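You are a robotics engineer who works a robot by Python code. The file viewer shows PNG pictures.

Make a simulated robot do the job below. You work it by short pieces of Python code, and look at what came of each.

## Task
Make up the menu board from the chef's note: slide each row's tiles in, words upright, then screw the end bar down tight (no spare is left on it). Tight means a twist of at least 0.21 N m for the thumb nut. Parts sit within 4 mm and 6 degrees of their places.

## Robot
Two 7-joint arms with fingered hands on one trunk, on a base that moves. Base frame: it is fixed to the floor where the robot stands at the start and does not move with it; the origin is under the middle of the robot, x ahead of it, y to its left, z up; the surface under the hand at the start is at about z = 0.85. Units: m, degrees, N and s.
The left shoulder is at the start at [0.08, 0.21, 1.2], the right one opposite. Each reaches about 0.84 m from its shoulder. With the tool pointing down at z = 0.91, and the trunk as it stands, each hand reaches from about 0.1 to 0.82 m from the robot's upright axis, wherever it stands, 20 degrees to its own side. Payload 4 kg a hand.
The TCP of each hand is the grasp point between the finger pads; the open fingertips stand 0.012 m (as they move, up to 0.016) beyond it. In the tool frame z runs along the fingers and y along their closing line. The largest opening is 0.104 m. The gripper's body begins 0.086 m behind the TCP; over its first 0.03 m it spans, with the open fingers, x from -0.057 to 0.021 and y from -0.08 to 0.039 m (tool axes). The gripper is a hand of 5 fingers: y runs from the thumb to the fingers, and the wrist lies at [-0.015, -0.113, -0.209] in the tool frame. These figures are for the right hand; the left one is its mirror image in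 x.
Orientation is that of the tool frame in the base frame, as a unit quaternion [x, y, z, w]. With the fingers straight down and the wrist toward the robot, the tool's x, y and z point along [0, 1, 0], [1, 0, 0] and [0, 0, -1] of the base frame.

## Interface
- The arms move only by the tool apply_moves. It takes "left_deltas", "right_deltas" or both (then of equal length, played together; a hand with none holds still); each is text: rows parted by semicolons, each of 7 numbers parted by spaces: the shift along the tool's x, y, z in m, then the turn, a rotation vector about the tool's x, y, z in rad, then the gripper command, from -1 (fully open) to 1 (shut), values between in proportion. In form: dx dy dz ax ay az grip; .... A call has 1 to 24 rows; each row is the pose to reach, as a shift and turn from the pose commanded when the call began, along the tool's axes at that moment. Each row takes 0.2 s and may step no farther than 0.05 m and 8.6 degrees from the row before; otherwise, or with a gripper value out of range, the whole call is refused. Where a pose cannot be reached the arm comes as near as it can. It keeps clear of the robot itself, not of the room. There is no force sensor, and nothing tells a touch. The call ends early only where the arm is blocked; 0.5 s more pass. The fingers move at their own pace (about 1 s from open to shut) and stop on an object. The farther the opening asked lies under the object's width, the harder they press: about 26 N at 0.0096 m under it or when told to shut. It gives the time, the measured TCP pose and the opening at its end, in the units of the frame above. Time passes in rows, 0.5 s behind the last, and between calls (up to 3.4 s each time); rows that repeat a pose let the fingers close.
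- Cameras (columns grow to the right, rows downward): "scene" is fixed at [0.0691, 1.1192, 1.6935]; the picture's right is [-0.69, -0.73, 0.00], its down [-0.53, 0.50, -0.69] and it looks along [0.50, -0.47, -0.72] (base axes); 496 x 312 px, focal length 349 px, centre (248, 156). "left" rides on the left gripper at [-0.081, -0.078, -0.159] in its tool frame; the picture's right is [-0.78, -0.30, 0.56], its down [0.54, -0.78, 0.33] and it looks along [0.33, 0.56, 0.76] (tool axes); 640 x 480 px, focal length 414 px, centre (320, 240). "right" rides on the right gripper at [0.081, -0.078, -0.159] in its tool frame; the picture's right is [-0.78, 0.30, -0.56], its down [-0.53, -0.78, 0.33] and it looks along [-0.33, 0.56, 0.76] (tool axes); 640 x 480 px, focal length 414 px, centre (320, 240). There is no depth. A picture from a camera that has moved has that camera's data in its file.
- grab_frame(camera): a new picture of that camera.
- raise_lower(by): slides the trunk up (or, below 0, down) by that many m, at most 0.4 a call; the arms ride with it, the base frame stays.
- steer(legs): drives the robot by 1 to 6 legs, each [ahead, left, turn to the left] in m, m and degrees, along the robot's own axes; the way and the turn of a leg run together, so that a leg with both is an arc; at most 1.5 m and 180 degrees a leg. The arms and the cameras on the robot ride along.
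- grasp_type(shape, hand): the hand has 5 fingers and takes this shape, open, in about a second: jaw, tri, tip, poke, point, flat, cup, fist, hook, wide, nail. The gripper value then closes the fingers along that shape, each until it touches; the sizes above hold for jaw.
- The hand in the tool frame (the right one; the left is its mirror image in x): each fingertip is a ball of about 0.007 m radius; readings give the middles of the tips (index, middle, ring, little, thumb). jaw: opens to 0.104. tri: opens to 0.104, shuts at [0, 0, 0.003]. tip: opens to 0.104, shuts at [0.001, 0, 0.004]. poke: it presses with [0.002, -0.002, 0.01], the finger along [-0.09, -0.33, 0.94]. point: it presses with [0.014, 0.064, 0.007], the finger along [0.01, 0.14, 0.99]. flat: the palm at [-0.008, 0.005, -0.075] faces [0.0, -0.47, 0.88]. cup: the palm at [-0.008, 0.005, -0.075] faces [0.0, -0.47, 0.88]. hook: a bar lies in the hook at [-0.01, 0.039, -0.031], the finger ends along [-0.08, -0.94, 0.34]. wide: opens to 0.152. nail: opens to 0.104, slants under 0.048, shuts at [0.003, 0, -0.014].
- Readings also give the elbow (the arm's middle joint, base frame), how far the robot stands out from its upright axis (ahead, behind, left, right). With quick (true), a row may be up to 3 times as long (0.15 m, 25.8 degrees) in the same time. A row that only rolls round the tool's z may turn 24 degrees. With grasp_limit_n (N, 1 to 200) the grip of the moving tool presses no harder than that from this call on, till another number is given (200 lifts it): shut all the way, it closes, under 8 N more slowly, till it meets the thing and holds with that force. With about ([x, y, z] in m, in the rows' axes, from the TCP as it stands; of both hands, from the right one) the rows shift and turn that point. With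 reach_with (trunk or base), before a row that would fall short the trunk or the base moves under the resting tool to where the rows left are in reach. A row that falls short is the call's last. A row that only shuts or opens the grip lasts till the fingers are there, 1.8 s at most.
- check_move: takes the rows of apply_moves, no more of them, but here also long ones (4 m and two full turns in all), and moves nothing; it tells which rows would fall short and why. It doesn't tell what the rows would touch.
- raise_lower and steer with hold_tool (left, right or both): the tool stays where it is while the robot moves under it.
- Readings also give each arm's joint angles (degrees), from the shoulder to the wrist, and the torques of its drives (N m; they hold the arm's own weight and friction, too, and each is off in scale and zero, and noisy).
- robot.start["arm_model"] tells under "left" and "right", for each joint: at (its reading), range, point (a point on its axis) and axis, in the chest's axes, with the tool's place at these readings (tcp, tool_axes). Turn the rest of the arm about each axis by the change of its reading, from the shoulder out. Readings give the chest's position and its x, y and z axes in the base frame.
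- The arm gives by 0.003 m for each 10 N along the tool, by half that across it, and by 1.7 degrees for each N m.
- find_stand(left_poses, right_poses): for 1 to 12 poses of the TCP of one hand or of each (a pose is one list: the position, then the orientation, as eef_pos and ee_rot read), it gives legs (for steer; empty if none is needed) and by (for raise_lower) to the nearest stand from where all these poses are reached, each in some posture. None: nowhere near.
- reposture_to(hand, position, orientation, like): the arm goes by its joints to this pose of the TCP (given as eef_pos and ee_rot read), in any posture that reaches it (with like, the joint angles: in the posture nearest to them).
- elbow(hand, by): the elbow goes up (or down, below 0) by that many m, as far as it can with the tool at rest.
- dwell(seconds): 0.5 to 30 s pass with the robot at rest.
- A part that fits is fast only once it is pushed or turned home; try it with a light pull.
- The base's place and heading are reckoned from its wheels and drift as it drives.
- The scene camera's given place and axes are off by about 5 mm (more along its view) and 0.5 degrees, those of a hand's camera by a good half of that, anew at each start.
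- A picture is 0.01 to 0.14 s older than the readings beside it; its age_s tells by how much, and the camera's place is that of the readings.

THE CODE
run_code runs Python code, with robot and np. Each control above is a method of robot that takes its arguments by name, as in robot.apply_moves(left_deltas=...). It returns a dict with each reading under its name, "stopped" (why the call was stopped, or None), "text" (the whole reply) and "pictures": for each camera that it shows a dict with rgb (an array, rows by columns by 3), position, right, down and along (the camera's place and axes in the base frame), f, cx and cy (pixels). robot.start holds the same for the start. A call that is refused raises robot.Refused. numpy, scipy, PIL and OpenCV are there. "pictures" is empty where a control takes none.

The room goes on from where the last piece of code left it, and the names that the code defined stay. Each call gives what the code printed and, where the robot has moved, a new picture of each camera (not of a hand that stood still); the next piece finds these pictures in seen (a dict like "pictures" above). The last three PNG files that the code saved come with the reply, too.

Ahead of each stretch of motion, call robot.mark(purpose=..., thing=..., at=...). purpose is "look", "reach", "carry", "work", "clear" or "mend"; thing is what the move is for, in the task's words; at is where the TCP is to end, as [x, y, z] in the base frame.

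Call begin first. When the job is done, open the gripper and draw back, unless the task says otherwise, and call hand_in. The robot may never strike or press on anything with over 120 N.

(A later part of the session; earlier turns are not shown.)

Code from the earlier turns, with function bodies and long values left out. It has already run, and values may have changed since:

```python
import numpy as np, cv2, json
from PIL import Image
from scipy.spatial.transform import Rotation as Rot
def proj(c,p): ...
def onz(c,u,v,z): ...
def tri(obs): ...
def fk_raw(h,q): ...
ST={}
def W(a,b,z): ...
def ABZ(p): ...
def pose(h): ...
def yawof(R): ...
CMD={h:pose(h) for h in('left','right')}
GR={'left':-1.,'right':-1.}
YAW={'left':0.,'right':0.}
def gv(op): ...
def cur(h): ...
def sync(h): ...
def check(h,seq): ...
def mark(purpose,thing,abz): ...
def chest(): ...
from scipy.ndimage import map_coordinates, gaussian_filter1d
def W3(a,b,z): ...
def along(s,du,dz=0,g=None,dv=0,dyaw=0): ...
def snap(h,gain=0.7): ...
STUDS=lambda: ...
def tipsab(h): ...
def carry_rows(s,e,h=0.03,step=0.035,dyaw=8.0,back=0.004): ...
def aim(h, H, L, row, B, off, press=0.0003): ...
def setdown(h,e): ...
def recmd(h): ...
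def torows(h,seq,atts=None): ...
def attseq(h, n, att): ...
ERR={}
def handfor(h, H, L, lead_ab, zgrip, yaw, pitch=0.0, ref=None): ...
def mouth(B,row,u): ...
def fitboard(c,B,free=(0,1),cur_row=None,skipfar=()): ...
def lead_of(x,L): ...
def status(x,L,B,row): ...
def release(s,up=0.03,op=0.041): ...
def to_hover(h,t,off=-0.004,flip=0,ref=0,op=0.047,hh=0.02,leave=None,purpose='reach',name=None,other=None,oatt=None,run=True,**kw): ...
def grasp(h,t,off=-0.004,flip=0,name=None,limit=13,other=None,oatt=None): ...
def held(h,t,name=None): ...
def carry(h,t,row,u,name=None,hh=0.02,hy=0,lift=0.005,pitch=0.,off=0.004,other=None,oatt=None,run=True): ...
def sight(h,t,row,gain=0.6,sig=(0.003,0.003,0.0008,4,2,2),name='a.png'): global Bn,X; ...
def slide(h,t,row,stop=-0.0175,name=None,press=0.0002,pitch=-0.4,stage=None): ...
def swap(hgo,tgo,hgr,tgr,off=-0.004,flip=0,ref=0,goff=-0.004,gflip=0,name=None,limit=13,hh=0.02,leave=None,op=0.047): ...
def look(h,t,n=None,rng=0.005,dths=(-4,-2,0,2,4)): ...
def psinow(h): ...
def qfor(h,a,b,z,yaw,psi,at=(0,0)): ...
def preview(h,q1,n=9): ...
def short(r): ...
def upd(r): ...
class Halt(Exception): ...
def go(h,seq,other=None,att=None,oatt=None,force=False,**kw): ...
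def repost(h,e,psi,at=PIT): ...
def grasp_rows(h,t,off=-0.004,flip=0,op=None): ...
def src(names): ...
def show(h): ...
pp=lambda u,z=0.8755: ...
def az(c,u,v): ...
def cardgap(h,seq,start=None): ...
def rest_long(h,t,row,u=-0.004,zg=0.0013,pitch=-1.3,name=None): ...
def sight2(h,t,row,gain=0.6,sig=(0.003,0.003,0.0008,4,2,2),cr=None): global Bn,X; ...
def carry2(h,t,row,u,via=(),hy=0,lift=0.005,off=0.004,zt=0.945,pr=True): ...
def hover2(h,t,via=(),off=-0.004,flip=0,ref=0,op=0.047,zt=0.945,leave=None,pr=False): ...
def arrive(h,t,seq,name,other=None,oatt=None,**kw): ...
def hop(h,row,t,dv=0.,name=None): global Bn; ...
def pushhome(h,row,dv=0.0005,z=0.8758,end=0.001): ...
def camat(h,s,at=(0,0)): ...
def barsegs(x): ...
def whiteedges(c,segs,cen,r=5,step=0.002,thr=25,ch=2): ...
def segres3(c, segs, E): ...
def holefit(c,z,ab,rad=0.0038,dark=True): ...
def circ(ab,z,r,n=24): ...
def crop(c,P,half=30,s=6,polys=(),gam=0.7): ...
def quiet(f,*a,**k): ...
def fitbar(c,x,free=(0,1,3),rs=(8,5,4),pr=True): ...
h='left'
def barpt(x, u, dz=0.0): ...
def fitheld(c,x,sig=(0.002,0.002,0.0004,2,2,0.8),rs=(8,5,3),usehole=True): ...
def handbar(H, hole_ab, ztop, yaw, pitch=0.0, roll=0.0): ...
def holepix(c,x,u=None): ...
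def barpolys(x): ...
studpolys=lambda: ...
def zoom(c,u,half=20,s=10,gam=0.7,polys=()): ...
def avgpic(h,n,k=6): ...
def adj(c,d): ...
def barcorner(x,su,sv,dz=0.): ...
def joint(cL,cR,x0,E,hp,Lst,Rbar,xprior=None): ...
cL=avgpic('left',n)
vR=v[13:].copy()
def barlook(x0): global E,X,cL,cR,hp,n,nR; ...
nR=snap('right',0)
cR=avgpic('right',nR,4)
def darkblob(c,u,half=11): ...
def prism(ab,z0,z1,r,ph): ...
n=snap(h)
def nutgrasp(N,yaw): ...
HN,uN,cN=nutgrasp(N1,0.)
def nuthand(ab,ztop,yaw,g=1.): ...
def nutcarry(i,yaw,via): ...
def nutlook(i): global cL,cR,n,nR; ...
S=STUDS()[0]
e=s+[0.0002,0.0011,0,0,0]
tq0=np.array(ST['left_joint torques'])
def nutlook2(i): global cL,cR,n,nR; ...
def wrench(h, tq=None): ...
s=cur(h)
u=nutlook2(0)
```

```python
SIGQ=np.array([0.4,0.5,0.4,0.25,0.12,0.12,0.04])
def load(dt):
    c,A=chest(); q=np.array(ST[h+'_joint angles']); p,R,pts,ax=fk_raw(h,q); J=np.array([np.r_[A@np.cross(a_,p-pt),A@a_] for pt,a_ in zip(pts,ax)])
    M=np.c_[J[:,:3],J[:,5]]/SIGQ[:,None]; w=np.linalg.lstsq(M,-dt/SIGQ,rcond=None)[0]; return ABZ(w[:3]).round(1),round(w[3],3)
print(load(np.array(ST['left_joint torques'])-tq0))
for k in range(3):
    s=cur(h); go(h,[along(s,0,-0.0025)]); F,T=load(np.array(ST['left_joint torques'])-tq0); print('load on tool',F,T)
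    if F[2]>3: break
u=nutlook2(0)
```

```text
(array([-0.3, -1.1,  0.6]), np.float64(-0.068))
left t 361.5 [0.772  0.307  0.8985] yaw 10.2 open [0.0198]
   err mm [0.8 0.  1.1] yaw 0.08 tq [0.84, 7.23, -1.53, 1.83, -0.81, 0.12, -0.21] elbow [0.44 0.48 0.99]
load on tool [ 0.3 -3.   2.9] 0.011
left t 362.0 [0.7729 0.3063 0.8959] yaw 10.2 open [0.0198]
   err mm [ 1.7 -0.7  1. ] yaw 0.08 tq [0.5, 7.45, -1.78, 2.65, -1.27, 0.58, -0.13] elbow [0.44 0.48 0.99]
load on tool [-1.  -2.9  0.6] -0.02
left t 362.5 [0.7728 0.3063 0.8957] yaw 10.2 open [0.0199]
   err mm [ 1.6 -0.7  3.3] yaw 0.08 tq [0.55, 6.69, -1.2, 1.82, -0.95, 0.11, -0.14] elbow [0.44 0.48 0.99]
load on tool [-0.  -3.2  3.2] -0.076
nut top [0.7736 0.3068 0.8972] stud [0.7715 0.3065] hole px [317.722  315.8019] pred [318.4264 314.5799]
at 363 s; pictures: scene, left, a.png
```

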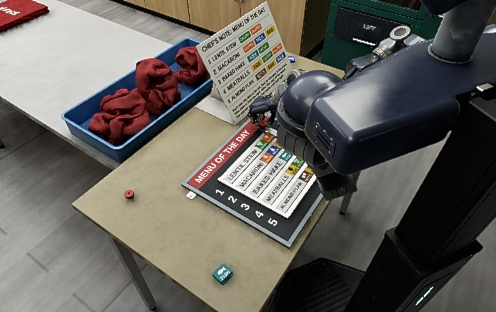

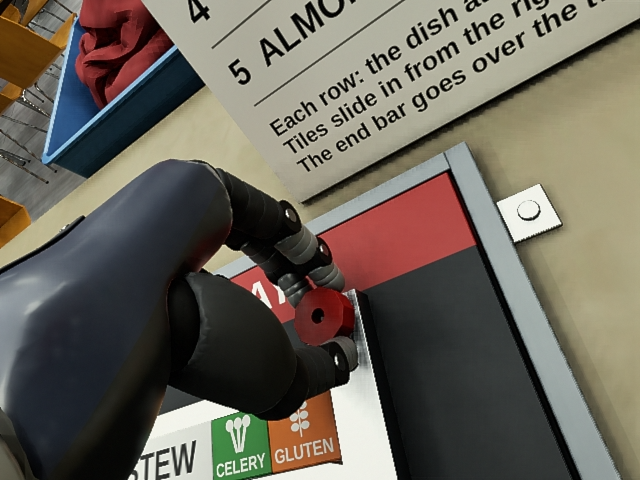

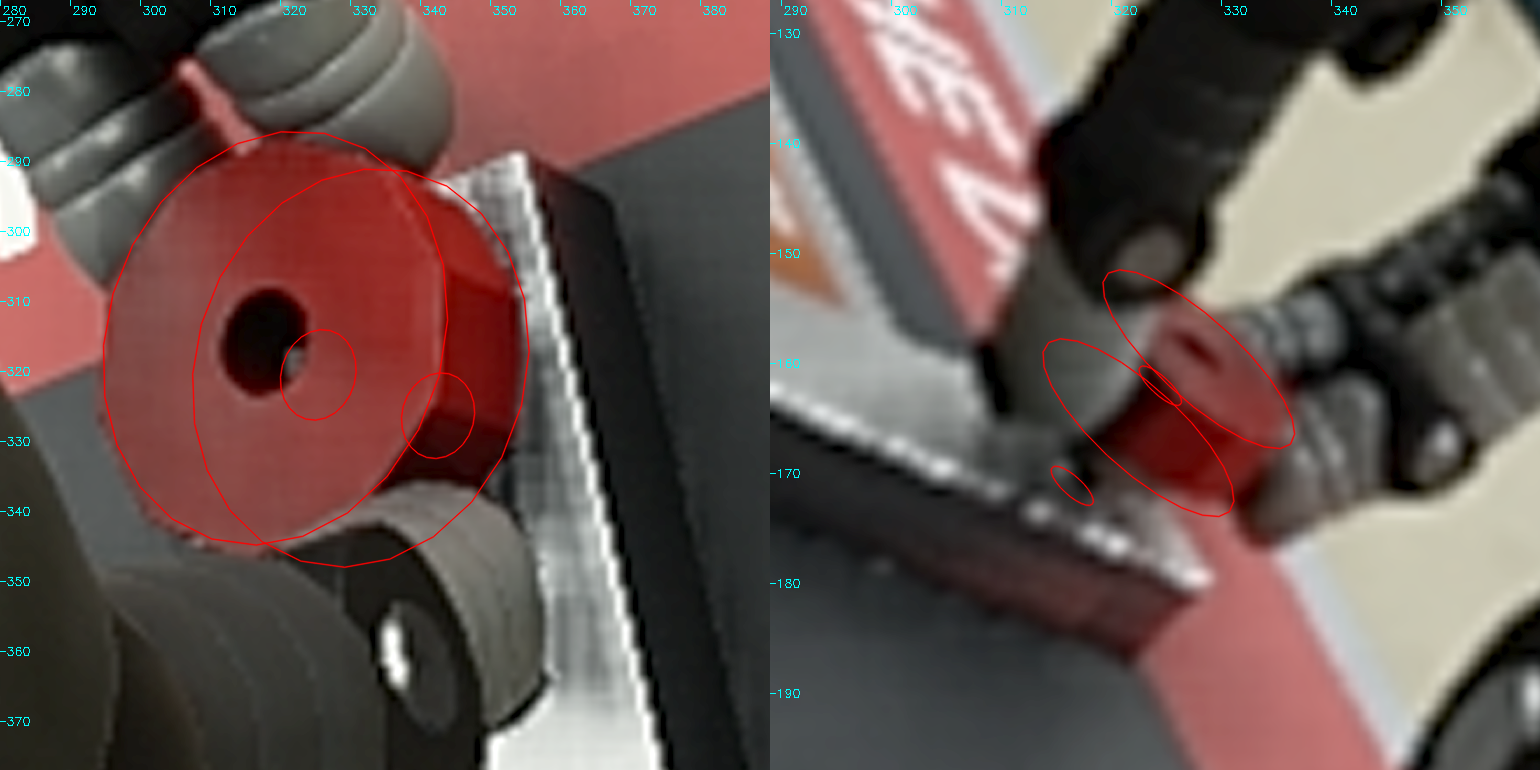

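```python
SC=np.array([0.7719,0.3069]); s=cur(h); print(s)
def stroke(y0,y1,zt0,zt1,g,step=8.3,ctr=None):
    ctr=SC if ctr is None else ctr; n_=int(np.ceil(abs(y1-y0)/step)); w=np.array([0.5]+[1]*(n_-1)+[0.5]); t=np.cumsum(w)/w.sum()
    return [nuthand(ctr,zt0+(zt1-zt0)*k,y0+(y1-y0)*k,g) for k in t]
for y1 in (-130,-150,-170,-185):
    q=stroke(10,y1,0.8945,0.894,1,16); q+=stroke(y1,10,0.897,0.897,1,22); print(y1,len(q)); r=check(h,q); cardgap(h,q)
for y0 in (25,40):
    q=stroke(10,-150,0.8945,0.894,1,24); q+=stroke(-150,y0,0.897,0.897,1,24)+stroke(y0,-150,0.897,0.897,1,28); print(y0,len(q)); r=check(h,q)
```

```text
[ 0.7712  0.307   0.8924 10.1052  1.    ]
-130 18
every row is in reach
left fingertips at the last pose, as now bent (base frame): [[0.705, 0.463, 0.891], [0.701, 0.48, 0.892], [0.674, 0.487, 0.961], [0.669, 0.497, 0.966], [0.672, 0.458, 0.892]]
   card gap 58 mm (row 1)
-150 20
every row is in reach
left fingertips at the last pose, as now bent (base frame): [[0.705, 0.463, 0.891], [0.701, 0.48, 0.892], [0.674, 0.487, 0.961], [0.669, 0.497, 0.966], [0.672, 0.458, 0.892]]
   card gap 58 mm (row 1)
-170 23
every row is in reach
left fingertips at the last pose, as now bent (base frame): [[0.705, 0.463, 0.891], [0.701, 0.48, 0.892], [0.674, 0.487, 0.961], [0.669, 0.497, 0.966], [0.672, 0.458, 0.892]]
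   card gap 58 mm (row 1)
-185 24
every row is in reach
left fingertips at the last pose, as now bent (base frame): [[0.705, 0.463, 0.891], [0.701, 0.48, 0.892], [0.674, 0.487, 0.961], [0.669, 0.497, 0.966], [0.672, 0.458, 0.892]]
   card gap 58 mm (row 1)
25 25
every row is in reach
left fingertips at the last pose, as now bent (base frame): [[0.673, 0.462, 0.891], [0.683, 0.448, 0.892], [0.71, 0.451, 0.961], [0.718, 0.443, 0.967], [0.702, 0.479, 0.892]]
40 25
every row is in reach
left fingertips at the last pose, as now bent (base frame): [[0.673, 0.462, 0.891], [0.683, 0.448, 0.892], [0.71, 0.451, 0.961], [0.718, 0.443, 0.967], [0.702, 0.479, 0.892]]
at 363 s; pictures: scene
```

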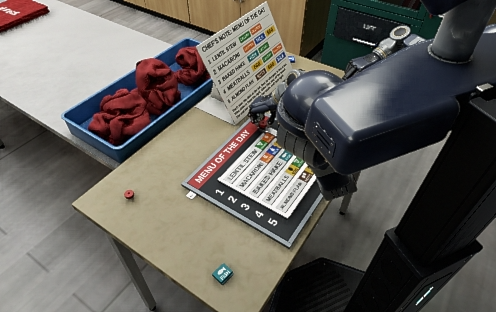

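```python
q=stroke(s[3],-150,0.8947,0.8943,1,8.3); mark('work','thumb nut',q[-1]); go(h,q); print(ST['left_joint angles'],np.array(ST['left_fingertips'])[[0,1,4]].tolist()); u=nutlook2(0)
```

```text
left t 367.2 [0.7715 0.3085 0.8936] yaw -149.9 open [0.0191]
   err mm [-0.9  0.9  1.1] yaw 0.06 tq [0.85, 13.19, 0.48, 2.14, 0.13, 0.7, -0.31] elbow [0.63 0.51 1.02]
[-4.9, 44.9, 4.3, 56.7, 33.3, -115.7, -105.2] [[-0.0079, 0.0156, 0.0039], [0.0084, 0.018, 0.0043], [0.0012, -0.0177, 0.003]]
nut top [0.7717 0.3076 0.8953] stud [0.7715 0.3065] hole px [315.8734 315.603 ] pred [318.4264 314.5799]
at 367 s; pictures: scene, left, a.png
```

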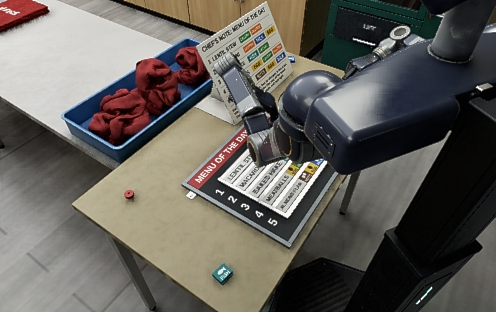

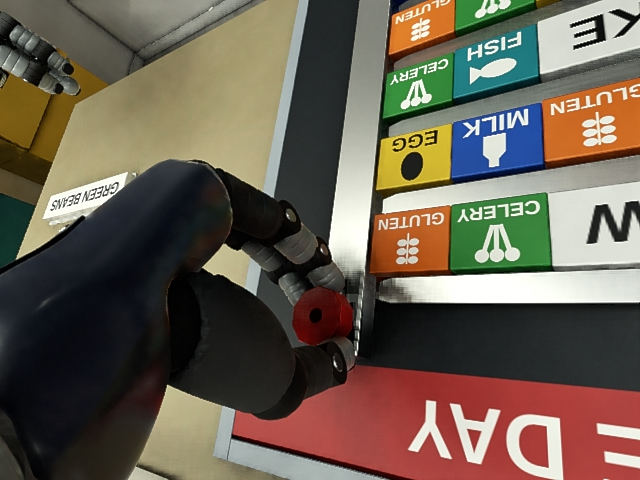

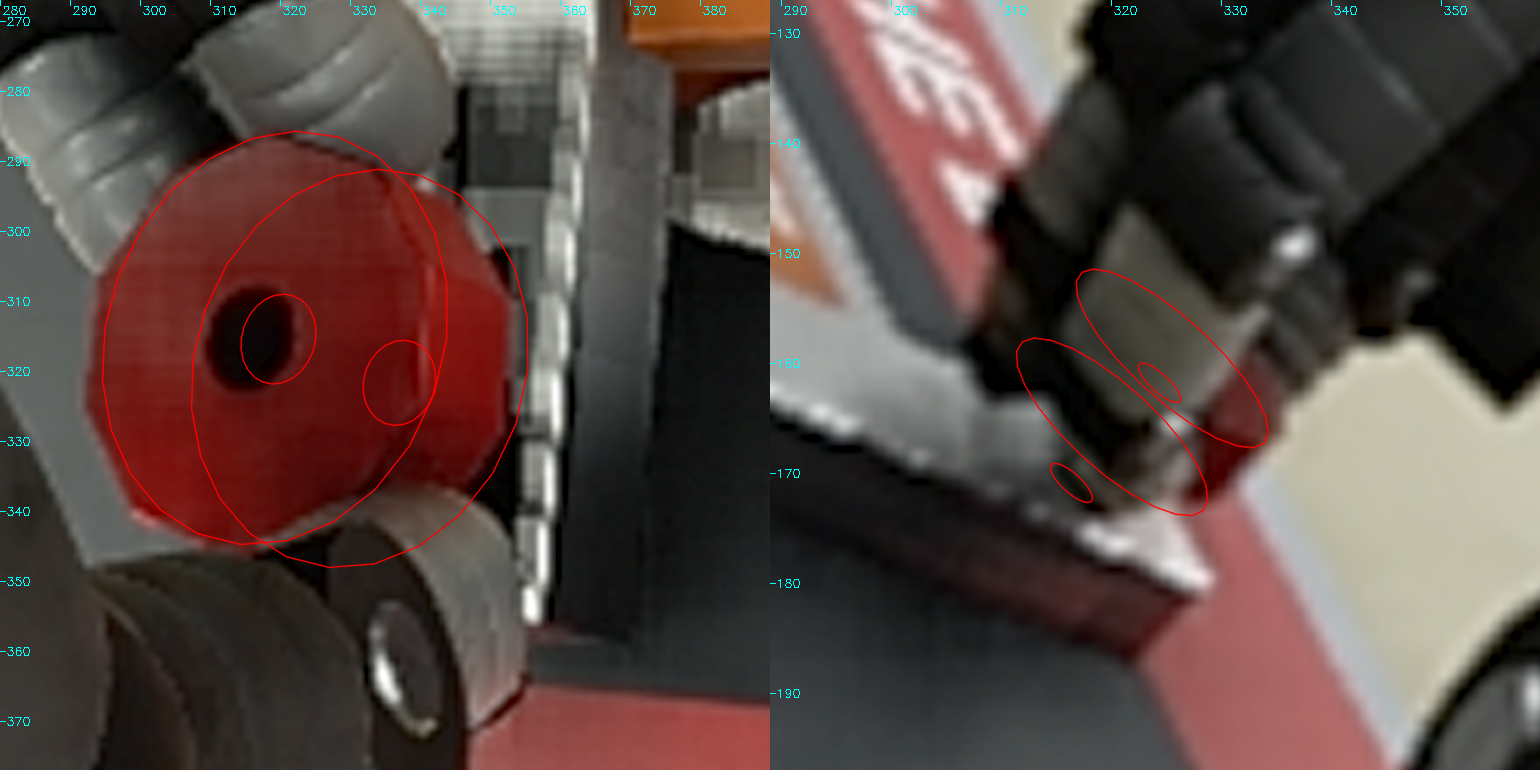

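```python
def roll(dy,g,step,dz=0.,pre=None,post=None,**kw):
    # turn about the nut's axis by dy degrees of yaw (negative = clockwise from above); dz: rise over the stroke
    n_=int(np.ceil(abs(dy)/step)); w=np.array([0.5]+[1]*(n_-1)+[0.5]); t=np.cumsum(w)/w.sum(); rows=[]
    if pre is not None: rows.append([0,0,0,0,0,0,pre])
    rows+=[[0,0,-dz*k,0,0,-np.radians(dy*k),g] for k in t]
    if post is not None: rows.append(rows[-1][:6]+[post])
    txt=';'.join(' '.join('%.5f'%x for x in r_) for r_ in rows); ab=[float(HN[0]),float(HN[1]),0.]
    ck=robot.check_move(left_deltas=txt)
    if 'every row is in reach' not in ck['text']: print(ck['text'][:400]); raise Halt('check')
    r=upd(robot.apply_moves(left_deltas=txt,about=ab,**kw)); p,R=CMD[h]; c0=p+R@np.array(ab); R2=R@Rot.from_rotvec([0,0,-np.radians(dy)]).as_matrix()
    CMD[h]=(c0+R@np.array([0,0,-dz])-R2@np.array(ab),R2); YAW[h]+=dy; GR[h]=rows[-1][6]
    if r.get('stopped') or short(r): sync(h); show(h); raise Halt('early')
    show(h); ERR[h]=(ABZ(pose(h)[0])-ABZ(CMD[h][0]))*1000; print('   err',ERR[h].round(1),'yaw %.2f'%((yawof(pose(h)[1])-YAW[h]+180)%360-180),'tq',ST['left_joint torques'],'q',ST['left_joint angles'])
OP=gv(0.036)
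try: roll(180,OP,20,dz=0.0012,pre=OP)
except robot.Refused as ex: print('refused',ex)
u=nutlook2(0)
```

```text
left t 370.7 [0.7725 0.3062 0.895 ] yaw 30.4 open [0.036]
   err [1.  0.  1.3] yaw 0.42 tq [0.27, 10.93, -1.28, 2.33, -0.79, 0.25, -0.11] q [-39.7, 30.9, 12.8, 79.8, -45.6, -104.3, 76.4]
nut top [0.773  0.307  0.8965] stud [0.7715 0.3065] hole px [318.8279 315.0088] pred [318.4264 314.5799]
at 371 s; pictures: scene, left, a.png
```

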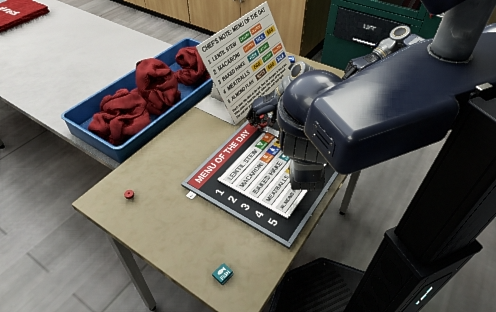

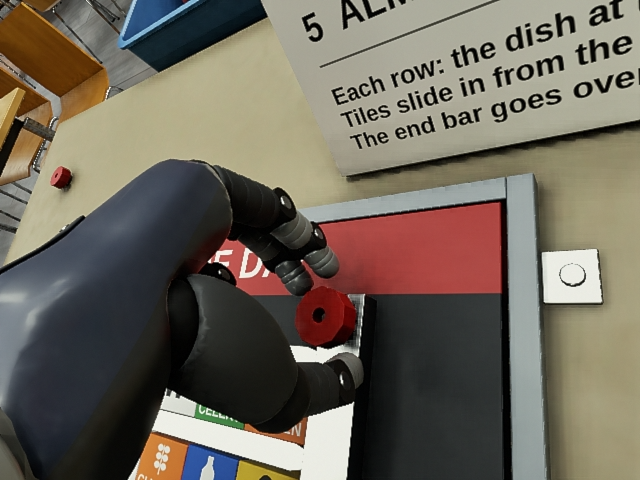

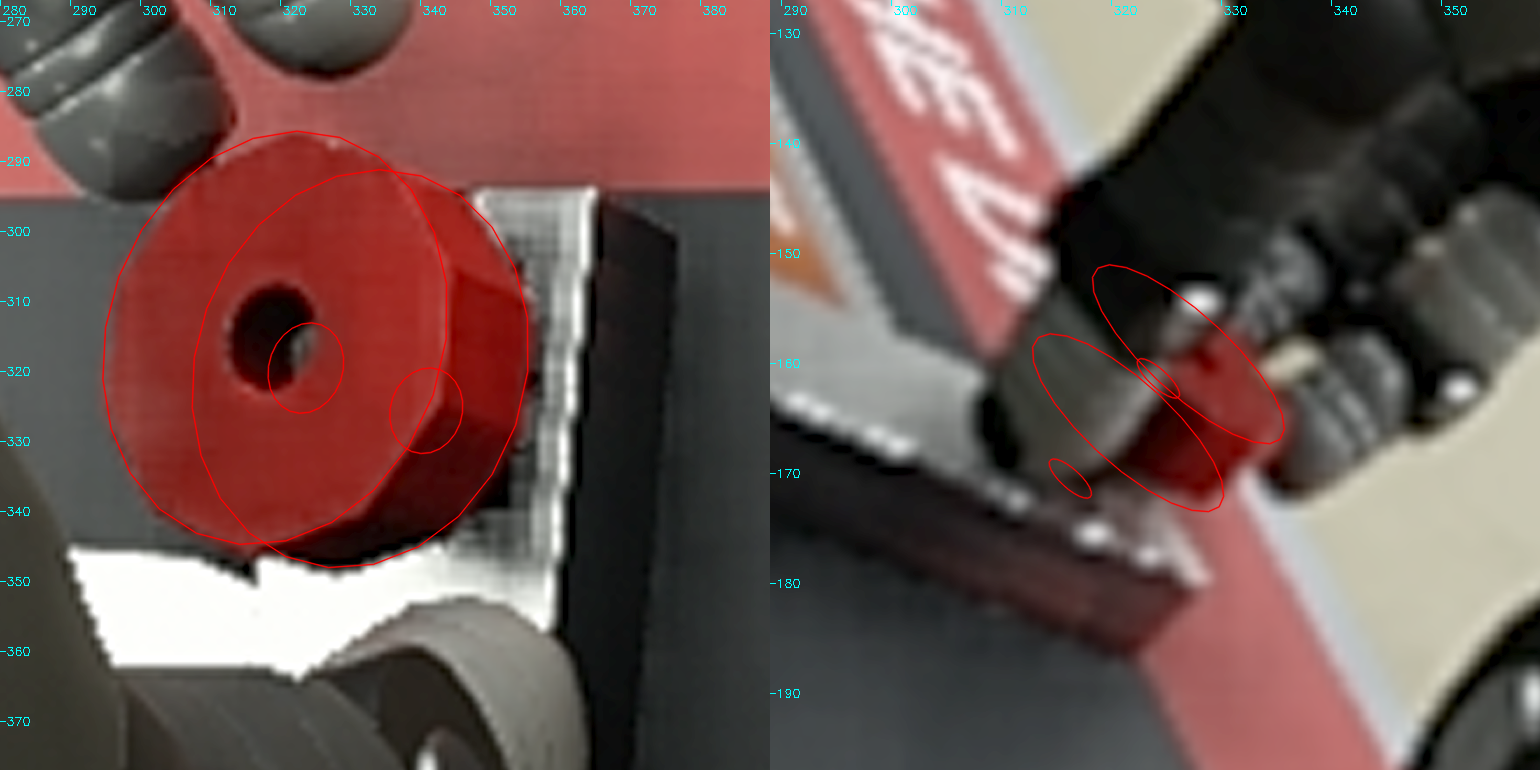

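```python
def nutphase(c,u,ztop):
    P=ABZ(onz(c,*u,ztop)); img=c['rgb'].astype(float); best=[]
    phs=np.arange(0,36,0.5); th=np.radians(np.arange(0,360,1.5))
    def smp(r): 
        uv=proj(c,W3(P[0]+r*np.cos(th),P[1]+r*np.sin(th),np.full(len(th),ztop)))-0.5
        return np.stack([map_coordinates(img[...,k],[uv[:,1],uv[:,0]],order=1) for k in range(3)],1)
    for R_ in (0.0133,0.0135,0.0137,0.0139):
        for ph in phs:
            r=R_*np.cos(np.pi/10)/np.cos((th-np.radians(ph))%(np.pi/5)-np.pi/10); d=np.linalg.norm(smp(r+0.00025)-smp(r-0.00025),axis=1); best.append((np.sqrt(d).sum(),ph,R_))
    sc,ph,R_=max(best); return ph,R_
def nutstate(i,ztop=0.896,pic=True):
    global n,cL
    n=snap(h,0); cL=avgpic(h,n,4); p,R=cL['tool']; P=ABZ(p+R@HN); u=darkblob2(cL,proj(cL,W(*P))); ph,R_=nutphase(cL,u,P[2]); yw=yawof(R)
    print('   hole px',u.round(1),'phase %.1f (in hand %.1f) R %.1f'%(ph,(ph-yw)%36,R_*1e3)); ZO.append(zoom(cL,u+[6,2],42,5,0.7)); return ph,(ph-yw)%36
def darkblob2(c,u,half=14):
    # the hole is what is not red
    x0,y0=int(u[0])-half,int(u[1])-half; g=cv2.resize(c['rgb'][y0:y0+2*half,x0:x0+2*half],None,fx=8,fy=8,interpolation=cv2.INTER_CUBIC).astype(float); g=g[...,0]-g[...,1]
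    m=(g<0.5*np.percentile(g,70)).astype(np.uint8); k=min([k for k in cv2.findContours(m,cv2.RETR_EXTERNAL,cv2.CHAIN_APPROX_NONE)[0] if cv2.contourArea(k)>2000],key=lambda k:np.linalg.norm(k[:,0].mean(0)-half*8)); M=cv2.moments(cv2.convexHull(k))
    return (np.array([M['m10'],M['m01']])/M['m00']+0.5)/8+[x0,y0]
def strip(k=6): 
    z=ZO[-k:]; z=z+[z[0]*0]*(-len(z)%3); Image.fromarray(np.vstack([np.hstack(z[j:j+3]) for j in range(0,len(z),3)])).save('a.png')
ZO=[]; TQ=[]
nutstate(0)
roll(-170,1,14,dz=-0.0007,pre=1); TQ.append(np.array(ST['left_joint torques'])); nutstate(0)
roll(170,OP,21,pre=OP); nutstate(0); strip()
```

```text
hole px [319.  315.1] phase 2.5 (in hand 8.2) R 13.9
left t 374.9 [0.7729 0.3079 0.894 ] yaw -140.2 open [0.0194]
   err [0.7 0.2 1. ] yaw -0.21 tq [1.08, 14.07, 0.71, 2.63, 0.55, 0.45, -0.29] q [-4.4, 41.3, 5.5, 62.9, 35.0, -112.4, -97.0]
   hole px [318.9 314.8] phase 11.0 (in hand 7.2) R 13.9
left t 378.4 [0.7725 0.306  0.894 ] yaw 30.2 open [0.036]
   err [ 1.1 -0.1  1. ] yaw 0.21 tq [0.38, 10.71, -1.07, 2.51, -0.77, 0.29, -0.09] q [-40.1, 31.0, 13.6, 79.6, -45.7, -104.0, 76.2]
   hole px [316.9 315.8] phase 12.0 (in hand 17.7) R 13.9
at 378 s; pictures: scene, a.png
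```

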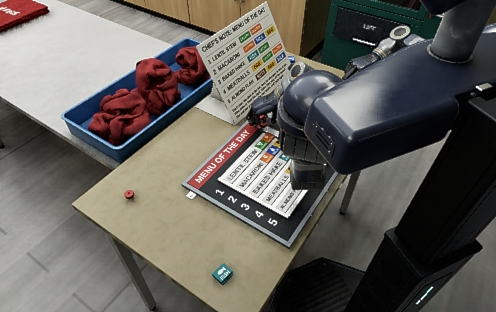

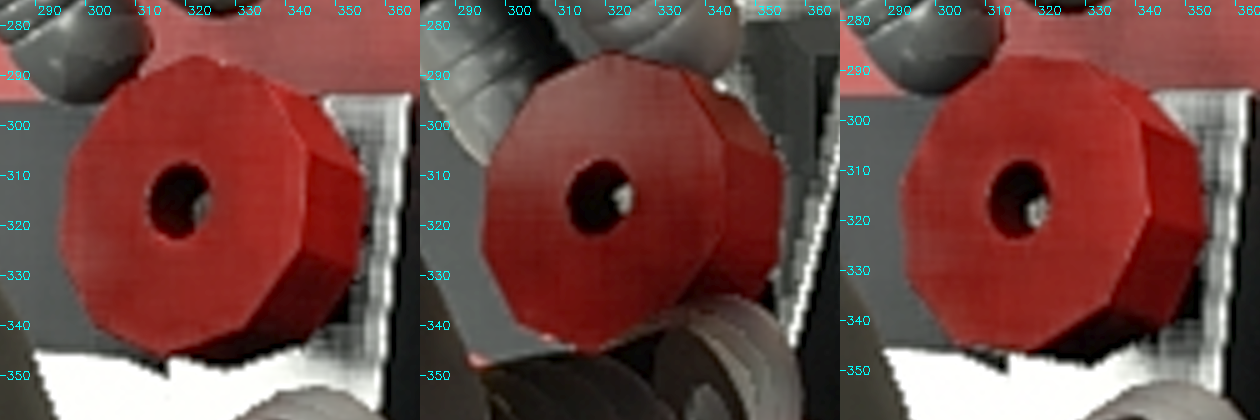

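```python
ph0=(12.0,17.7); seated=False
for k in range(3):
    roll(-170,1,14,dz=-0.0009,pre=1); tq=np.array(ST['left_joint torques']); print('   load',load(tq-TQ[0])); TQ.append(tq); ph1=nutstate(0)
    slip=(ph1[1]-ph0[1]+18)%36-18; print('   slip',slip)
    if abs(slip)>6 or abs(tq[6]-TQ[0][6])>0.12: seated=True; break
    roll(170,OP,21,pre=OP); ph0=nutstate(0)
strip(); print(seated,cur(h))
```

```text
left t 382.7 [0.7719 0.3076 0.8929] yaw -139.8 open [0.0202]
   err [-0.3 -0.1  0.8] yaw 0.15 tq [1.27, 14.29, 0.96, 2.71, 0.55, -0.04, -0.2] q [-4.8, 41.2, 5.8, 62.9, 34.1, -112.3, -96.8]
   load (array([ 1. , -1.8, -1.6]), np.float64(-0.015))
   hole px [317.  315.4] phase 31.5 (in hand 27.4) R 13.9
   slip 9.683580629223105
True [   0.7722    0.3077    0.8921 -140.        1.    ]
at 383 s; pictures: scene, left, a.png
```

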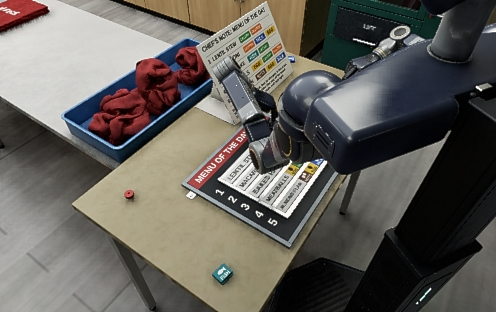

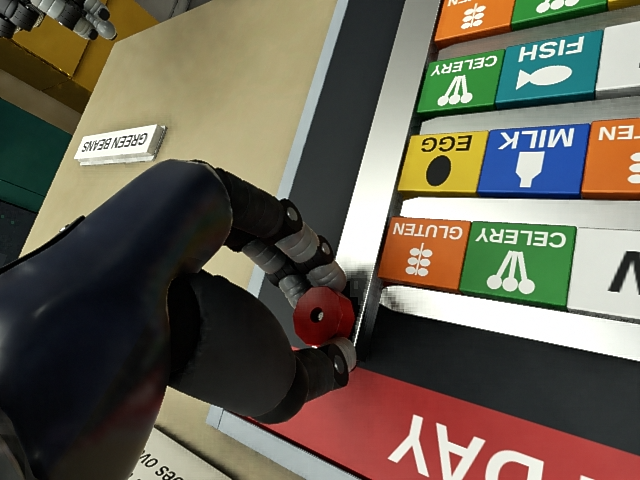

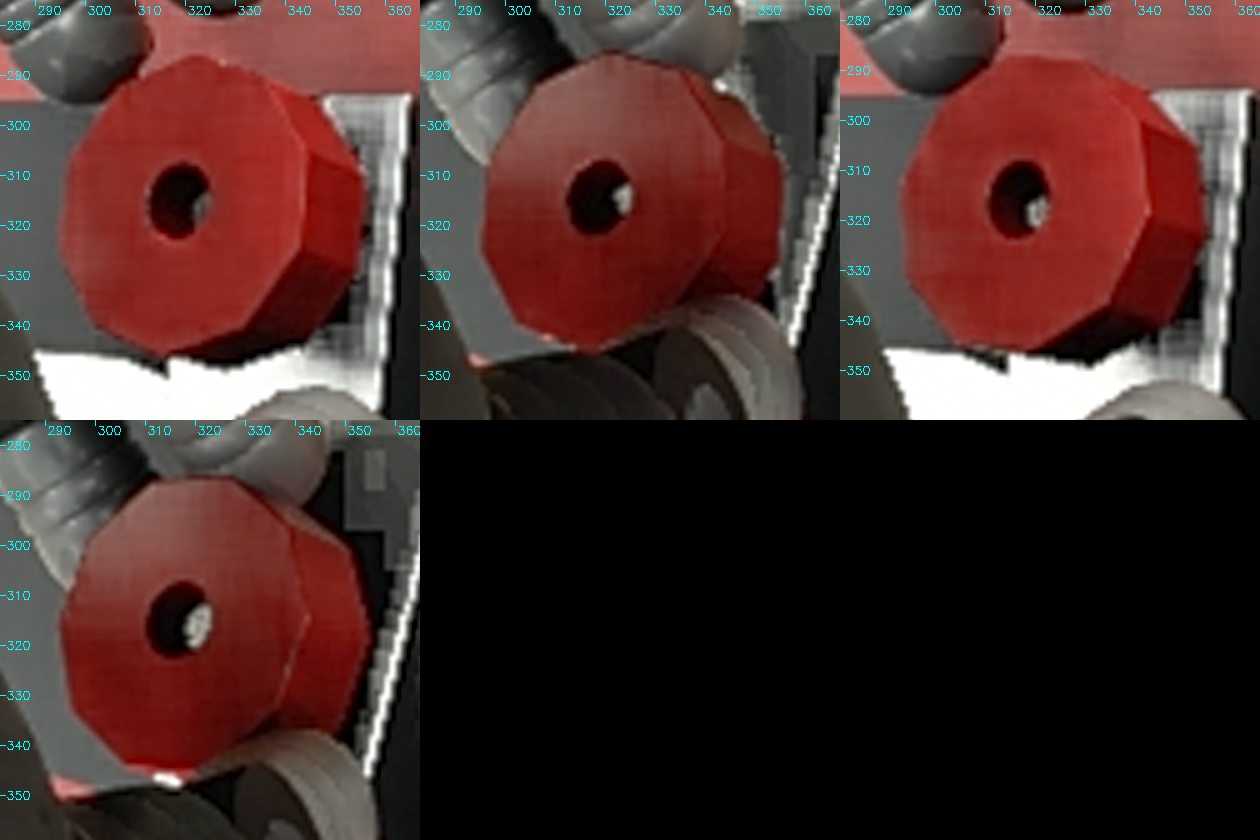

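```python
def shear():
    T=np.array(ST['left_fingertips']); return round((T[:2,0].mean()-T[4,0])*1e3,1)
print(shear())
for k in range(2):
    roll(170,OP,21,pre=OP); ph0=nutstate(0)
    roll(-170,1,14,dz=-0.0009,pre=1); tq=np.array(ST['left_joint torques']); F,T=load(tq-np.mean(TQ[:2],0)); print('   load',F,T,'shear',shear()); TQ.append(tq); ph1=nutstate(0)
    slip=(ph1[1]-ph0[1]+18)%36-18; print('   slip',slip)
    if abs(T)>0.12 or abs(shear())>3: break
strip(); print(cur(h))
```

```text
0.2
left t 386.2 [0.7723 0.3068 0.8913] yaw 30.2 open [0.0366]
   err [ 0.8  0.7 -0.8] yaw 0.21 tq [0.38, 10.83, -1.15, 2.68, -0.76, 0.26, -0.12] q [-40.7, 31.0, 14.6, 79.7, -46.2, -103.7, 75.9]
   hole px [318.1 315.5] phase 31.0 (in hand 0.8) R 13.9
left t 390.4 [0.7717 0.3068 0.8919] yaw -140.3 open [0.0185]
   err [-0.5 -1.   0.7] yaw -0.32 tq [1.55, 13.73, 0.98, 2.57, 0.14, 0.49, -0.3] q [-4.9, 41.4, 6.1, 62.2, 34.3, -112.4, -97.3]
   load [-1.6 -0.1  1.7] -0.009 shear -0.3
   hole px [318.  315.9] phase 7.0 (in hand 3.3) R 13.9
   slip 2.5017284565034856
left t 393.9 [0.7719 0.305  0.8918] yaw 30.2 open [0.0371]
   err [ 0.4 -1.2  0.6] yaw 0.21 tq [0.47, 10.65, -0.98, 2.52, -0.78, 0.26, -0.11] q [-40.9, 31.1, 14.8, 79.4, -46.4, -103.5, 76.1]
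   hole px [315.8 315.9] phase 5.5 (in hand 11.2) R 13.9
left t 397.9 [0.7725 0.3078 0.8909] yaw -140.1 open [0.0206]
   err [0.3 0.1 0.6] yaw -0.10 tq [0.61, 13.99, 0.67, 2.6, 0.67, 0.31, -0.23] q [-5.1, 40.9, 6.4, 63.1, 33.8, -112.2, -97.3]
   load [0.5 1.  0.5] -0.026 shear 0.3
   hole px [315.8 314.9] phase 17.0 (in hand 13.1) R 13.9
   slip 1.89308412144905
[   0.7722    0.3077    0.8903 -140.        1.    ]
at 398 s; pictures: scene, a.png
```

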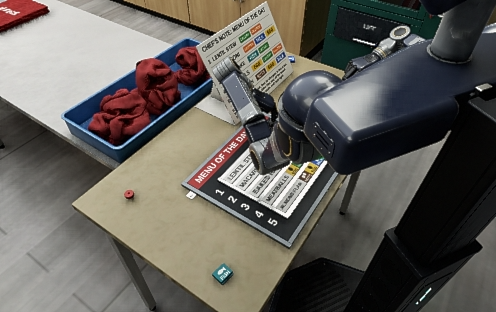

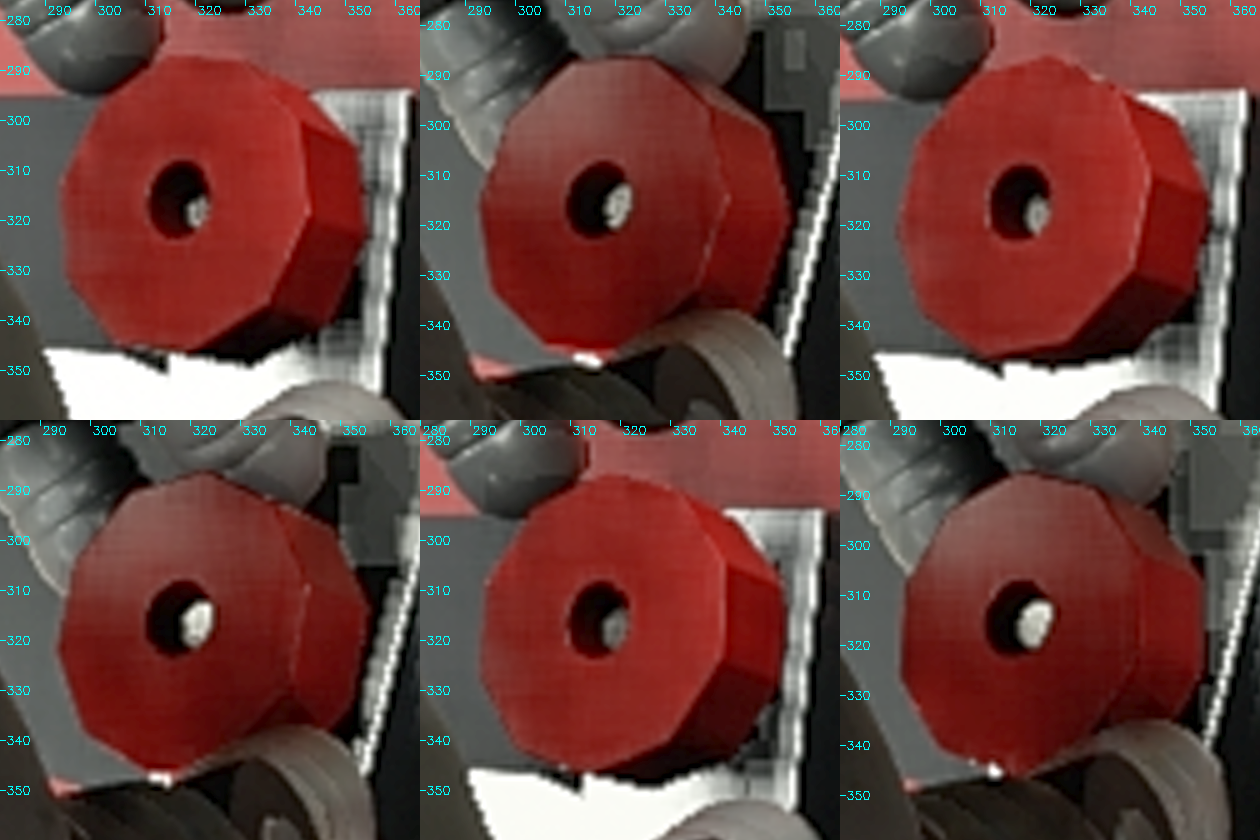

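```python
base=np.mean(TQ,0)
def strokes(i,N,A=170,dz0=0.,step=15):
    for k in range(N):
        quiet(roll,A,OP,22,pre=OP,dz=dz0 if k==0 else 0); ph0=quiet(nutstate,i)
        quiet(roll,-A,1,step,dz=-0.0005,pre=1); tq=np.array(ST['left_joint torques']); F,T=load(tq-base); TQ.append(tq); ph1=nutstate(i)
        slip=(ph1[1]-ph0[1]+18)%36-18; print('t',ST['time'],'err',ERR[h].round(1),'tq',tq,'load',F,T,'shear',shear(),'slip %.1f'%slip,'open',ST['left_opening'])
        if abs(T)>0.1 or abs(shear())>2.5 or abs(slip)>11: print('resistance'); break
strokes(0,4,dz0=0.0012); strip(); print(cur(h))
```

```text
hole px [318.  313.6] phase 1.0 (in hand 33.1) R 13.9
t 405.4 err [0.5 0.3 0.2] tq [ 0.95 13.04  1.04  2.73  0.46 -0.33 -0.08] load [ 2. -2. -1.] -0.082 shear 0.7 slip 10.3 open 0.0206
   hole px [317.7 316.2] phase 12.5 (in hand 8.4) R 13.9
t 412.3 err [-0.8  0.4  1. ] tq [ 1.23 13.51  0.59  2.6   0.38  0.54 -0.29] load [-0.6  0.6  1.2] -0.007 shear 1.4 slip 5.2 open 0.0178
   hole px [317.6 315.5] phase 22.0 (in hand 18.2) R 13.9
t 419.7 err [ 0.2 -0.1  1.6] tq [ 1.05 14.23  0.97  2.82  0.43  1.36 -0.34] load [-2.6  3.1  1.9] -0.095 shear 1.1 slip 2.0 open 0.0186
   hole px [320.6 313.3] phase 8.0 (in hand 3.9) R 13.9
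t 426.9 err [ 1.  -1.7  0.8] tq [ 0.86 13.71  1.11  2.65  0.5   0.1  -0.2 ] load [ 0.8 -0.5 -0.3] -0.024 shear 3.0 slip 13.7 open 0.0192
resistance
[   0.7722    0.3077    0.8895 -140.        1.    ]
at 427 s; pictures: scene, a.png
```

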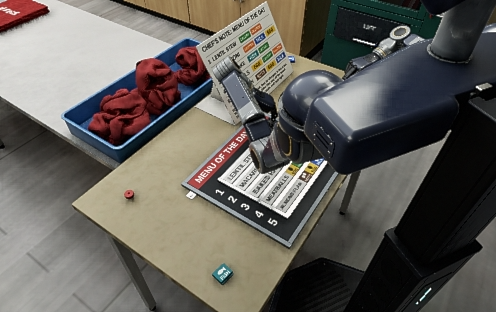

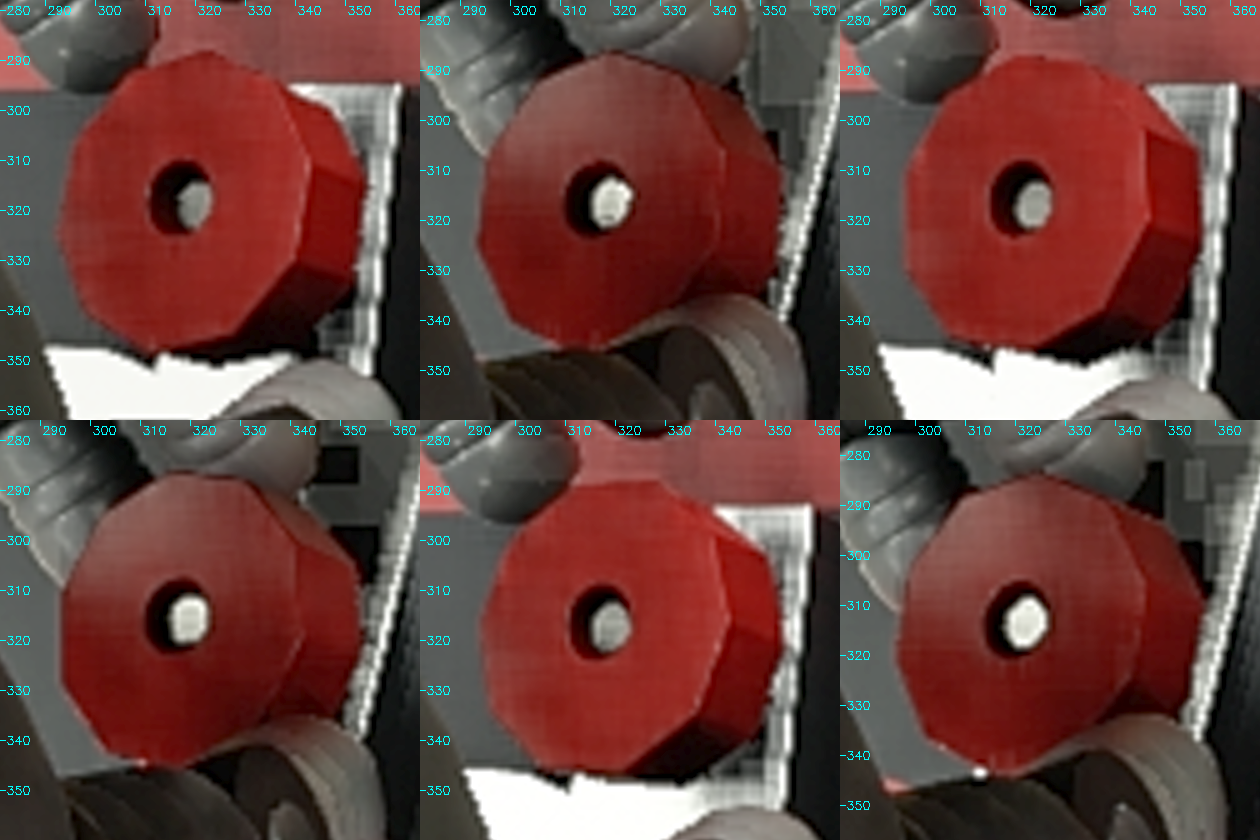

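```python
roll(150,OP,22,pre=OP,dz=0.0003); ph0=nutstate(0); nR=snap('right',0); cR=adj(avgpic('right',nR,8),vR); S=STUDS()[0]
pol=[circ(S,z,r) for z,r in ((0.877,0.003),(0.8925,0.0136),(0.882,0.0136))]
Image.fromarray(np.hstack([zoom(cR,proj(cR,W(*S,0.885)),28,12,0.6,pol),zoom(cR,proj(cR,W(*S,0.885)),28,12,0.6)])).save('a.png')
```

```text
left t 430.0 [0.7724 0.306  0.8901] yaw 10.2 open [0.0351]
   err [ 1.2 -0.4  0.3] yaw 0.19 tq [0.4, 9.87, -0.98, 2.42, -0.68, 0.51, -0.14] q [-40.0, 23.9, 14.0, 89.1, -39.8, -94.1, 58.4]
   hole px [318.8 314.6] phase 8.5 (in hand 34.3) R 13.9
at 430 s; pictures: scene, left, a.png
```

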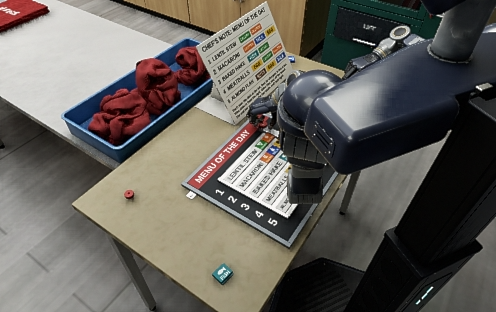

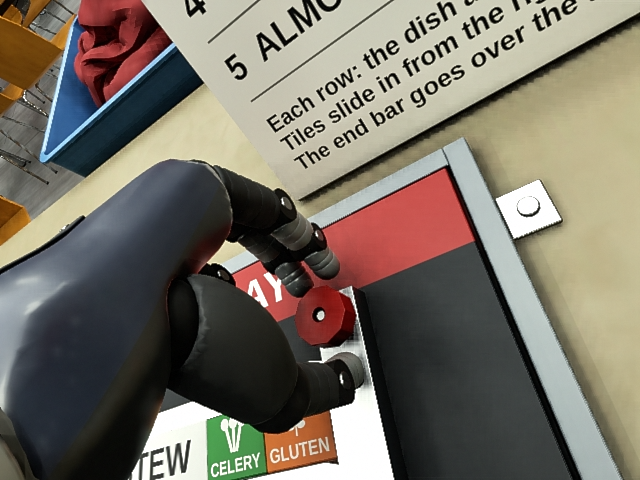

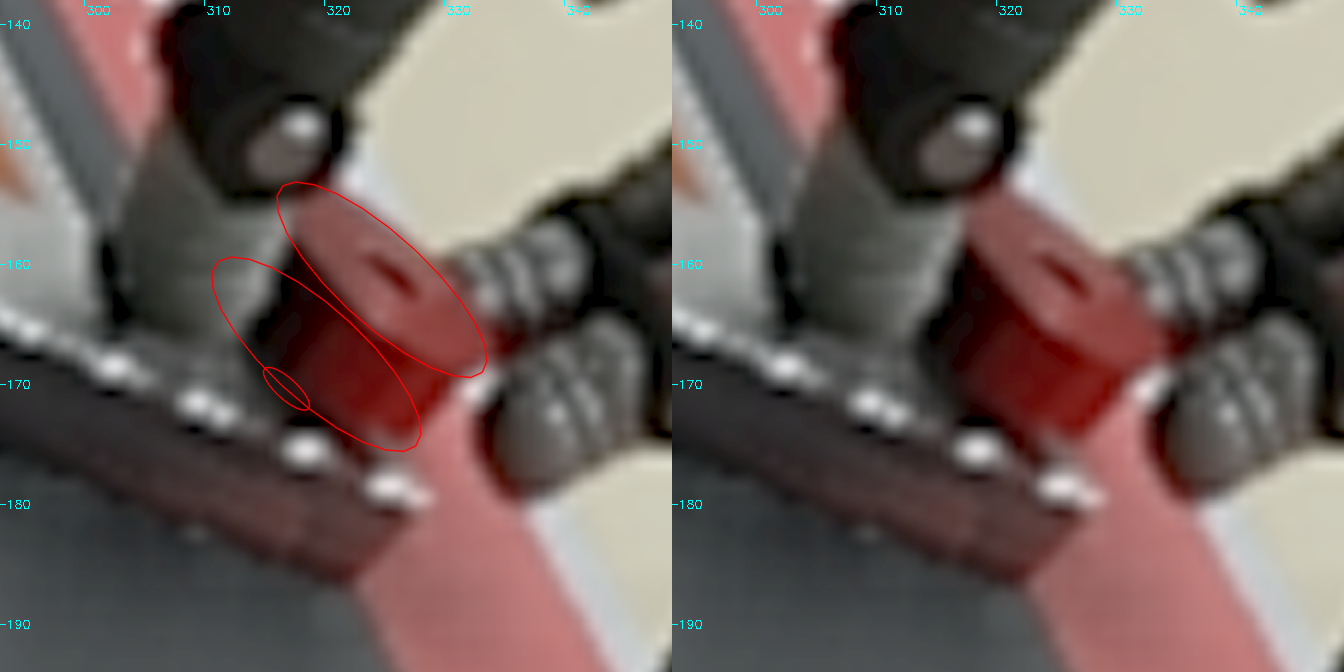

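```python
roll(-150,1,13,dz=-0.0005,pre=1,grasp_limit_n=200); tq=np.array(ST['left_joint torques']); ph1=nutstate(0); print(load(tq-base),'shear',shear(),'slip',(ph1[1]-ph0[1]+18)%36-18,ST['left_fingertips']); strip(3)
```

```text
left t 434.0 [0.7679 0.3067 0.8891] yaw -140.2 open [0.0097]
   err [-4.3 -1.1 -0.2] yaw -0.21 tq [3.91, 17.08, 2.06, 3.6, -0.94, 2.33, -0.55] q [-5.9, 40.5, 7.6, 63.0, 33.5, -112.1, -97.7]
   hole px [318.3 315.3] phase 6.0 (in hand 2.2) R 13.3
(array([-10.9,   0.9,   1.5]), np.float64(-0.101)) shear 14.4 slip 3.8719286763870855 [[-0.0081, 0.0087, 0.0027], [0.0098, 0.0133, 0.0057], [0.0254, -0.0037, -0.0658], [0.0369, -0.0062, -0.0703], [-0.0135, 0.0005, -0.0028]]
at 434 s; pictures: scene, left, a.png
```

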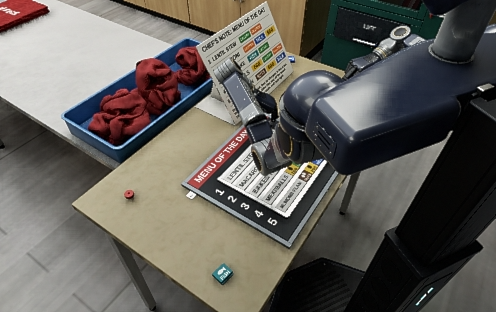

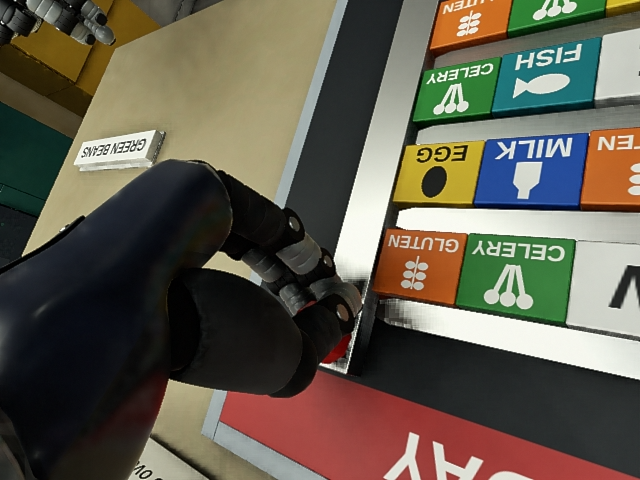

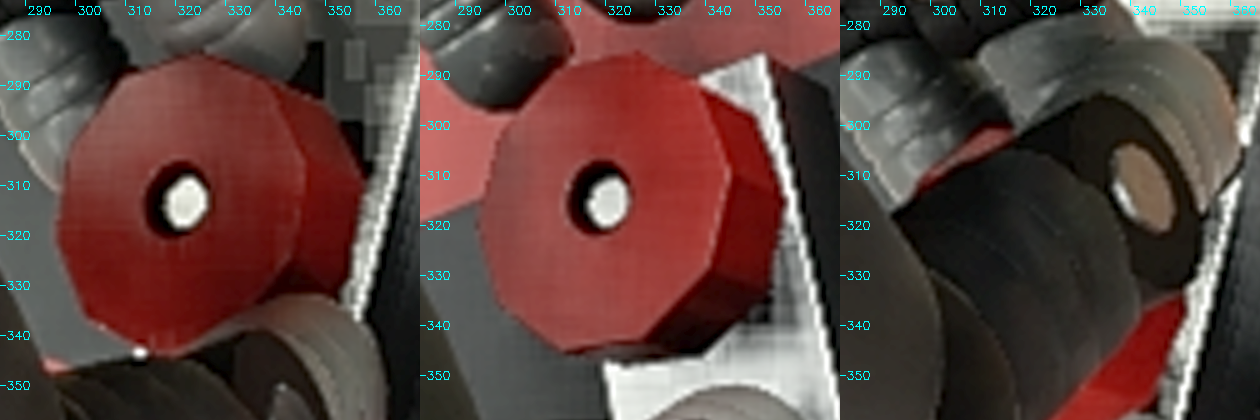

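```python
r=upd(robot.apply_moves(left_deltas='0 0 0 0 0 0 %.4f'%OP)); GR[h]=OP; print(ST['left_fingertips'],ST['left_joint torques']); ph=nutstate(0)
roll(110,OP,22); ph0=nutstate(0); print(ST['left_fingertips']); strip(3)
```

```text
[[-0.0085, 0.0256, 0.0045], [0.0074, 0.0251, 0.0045], [0.025, -0.0073, -0.0551], [0.0375, -0.0076, -0.0618], [-0.0079, -0.0112, -0.0003]] [9.43, 17.83, 4.54, 3.77, -4.49, 7.69, -1.99]
   hole px [318.1 313.8] phase 27.5 (in hand 23.6) R 13.9
left t 437.5 [0.7719 0.3078 0.891 ] yaw -30.0 open [0.0366]
   err [0.9 0.9 1.7] yaw 0.03 tq [-0.37, 8.76, -0.62, 2.76, -0.35, 1.03, -0.03] q [-29.9, 15.4, 12.9, 99.9, -14.3, -79.1, 16.0]
   hole px [317.3 311. ] phase 26.5 (in hand 20.4) R 13.9
[[-0.0085, 0.0256, 0.0045], [0.0074, 0.0251, 0.0045], [0.025, -0.0073, -0.0551], [0.0375, -0.0076, -0.0618], [0.0003, -0.0263, 0.0033]]
at 437 s; pictures: scene, left, a.png
```

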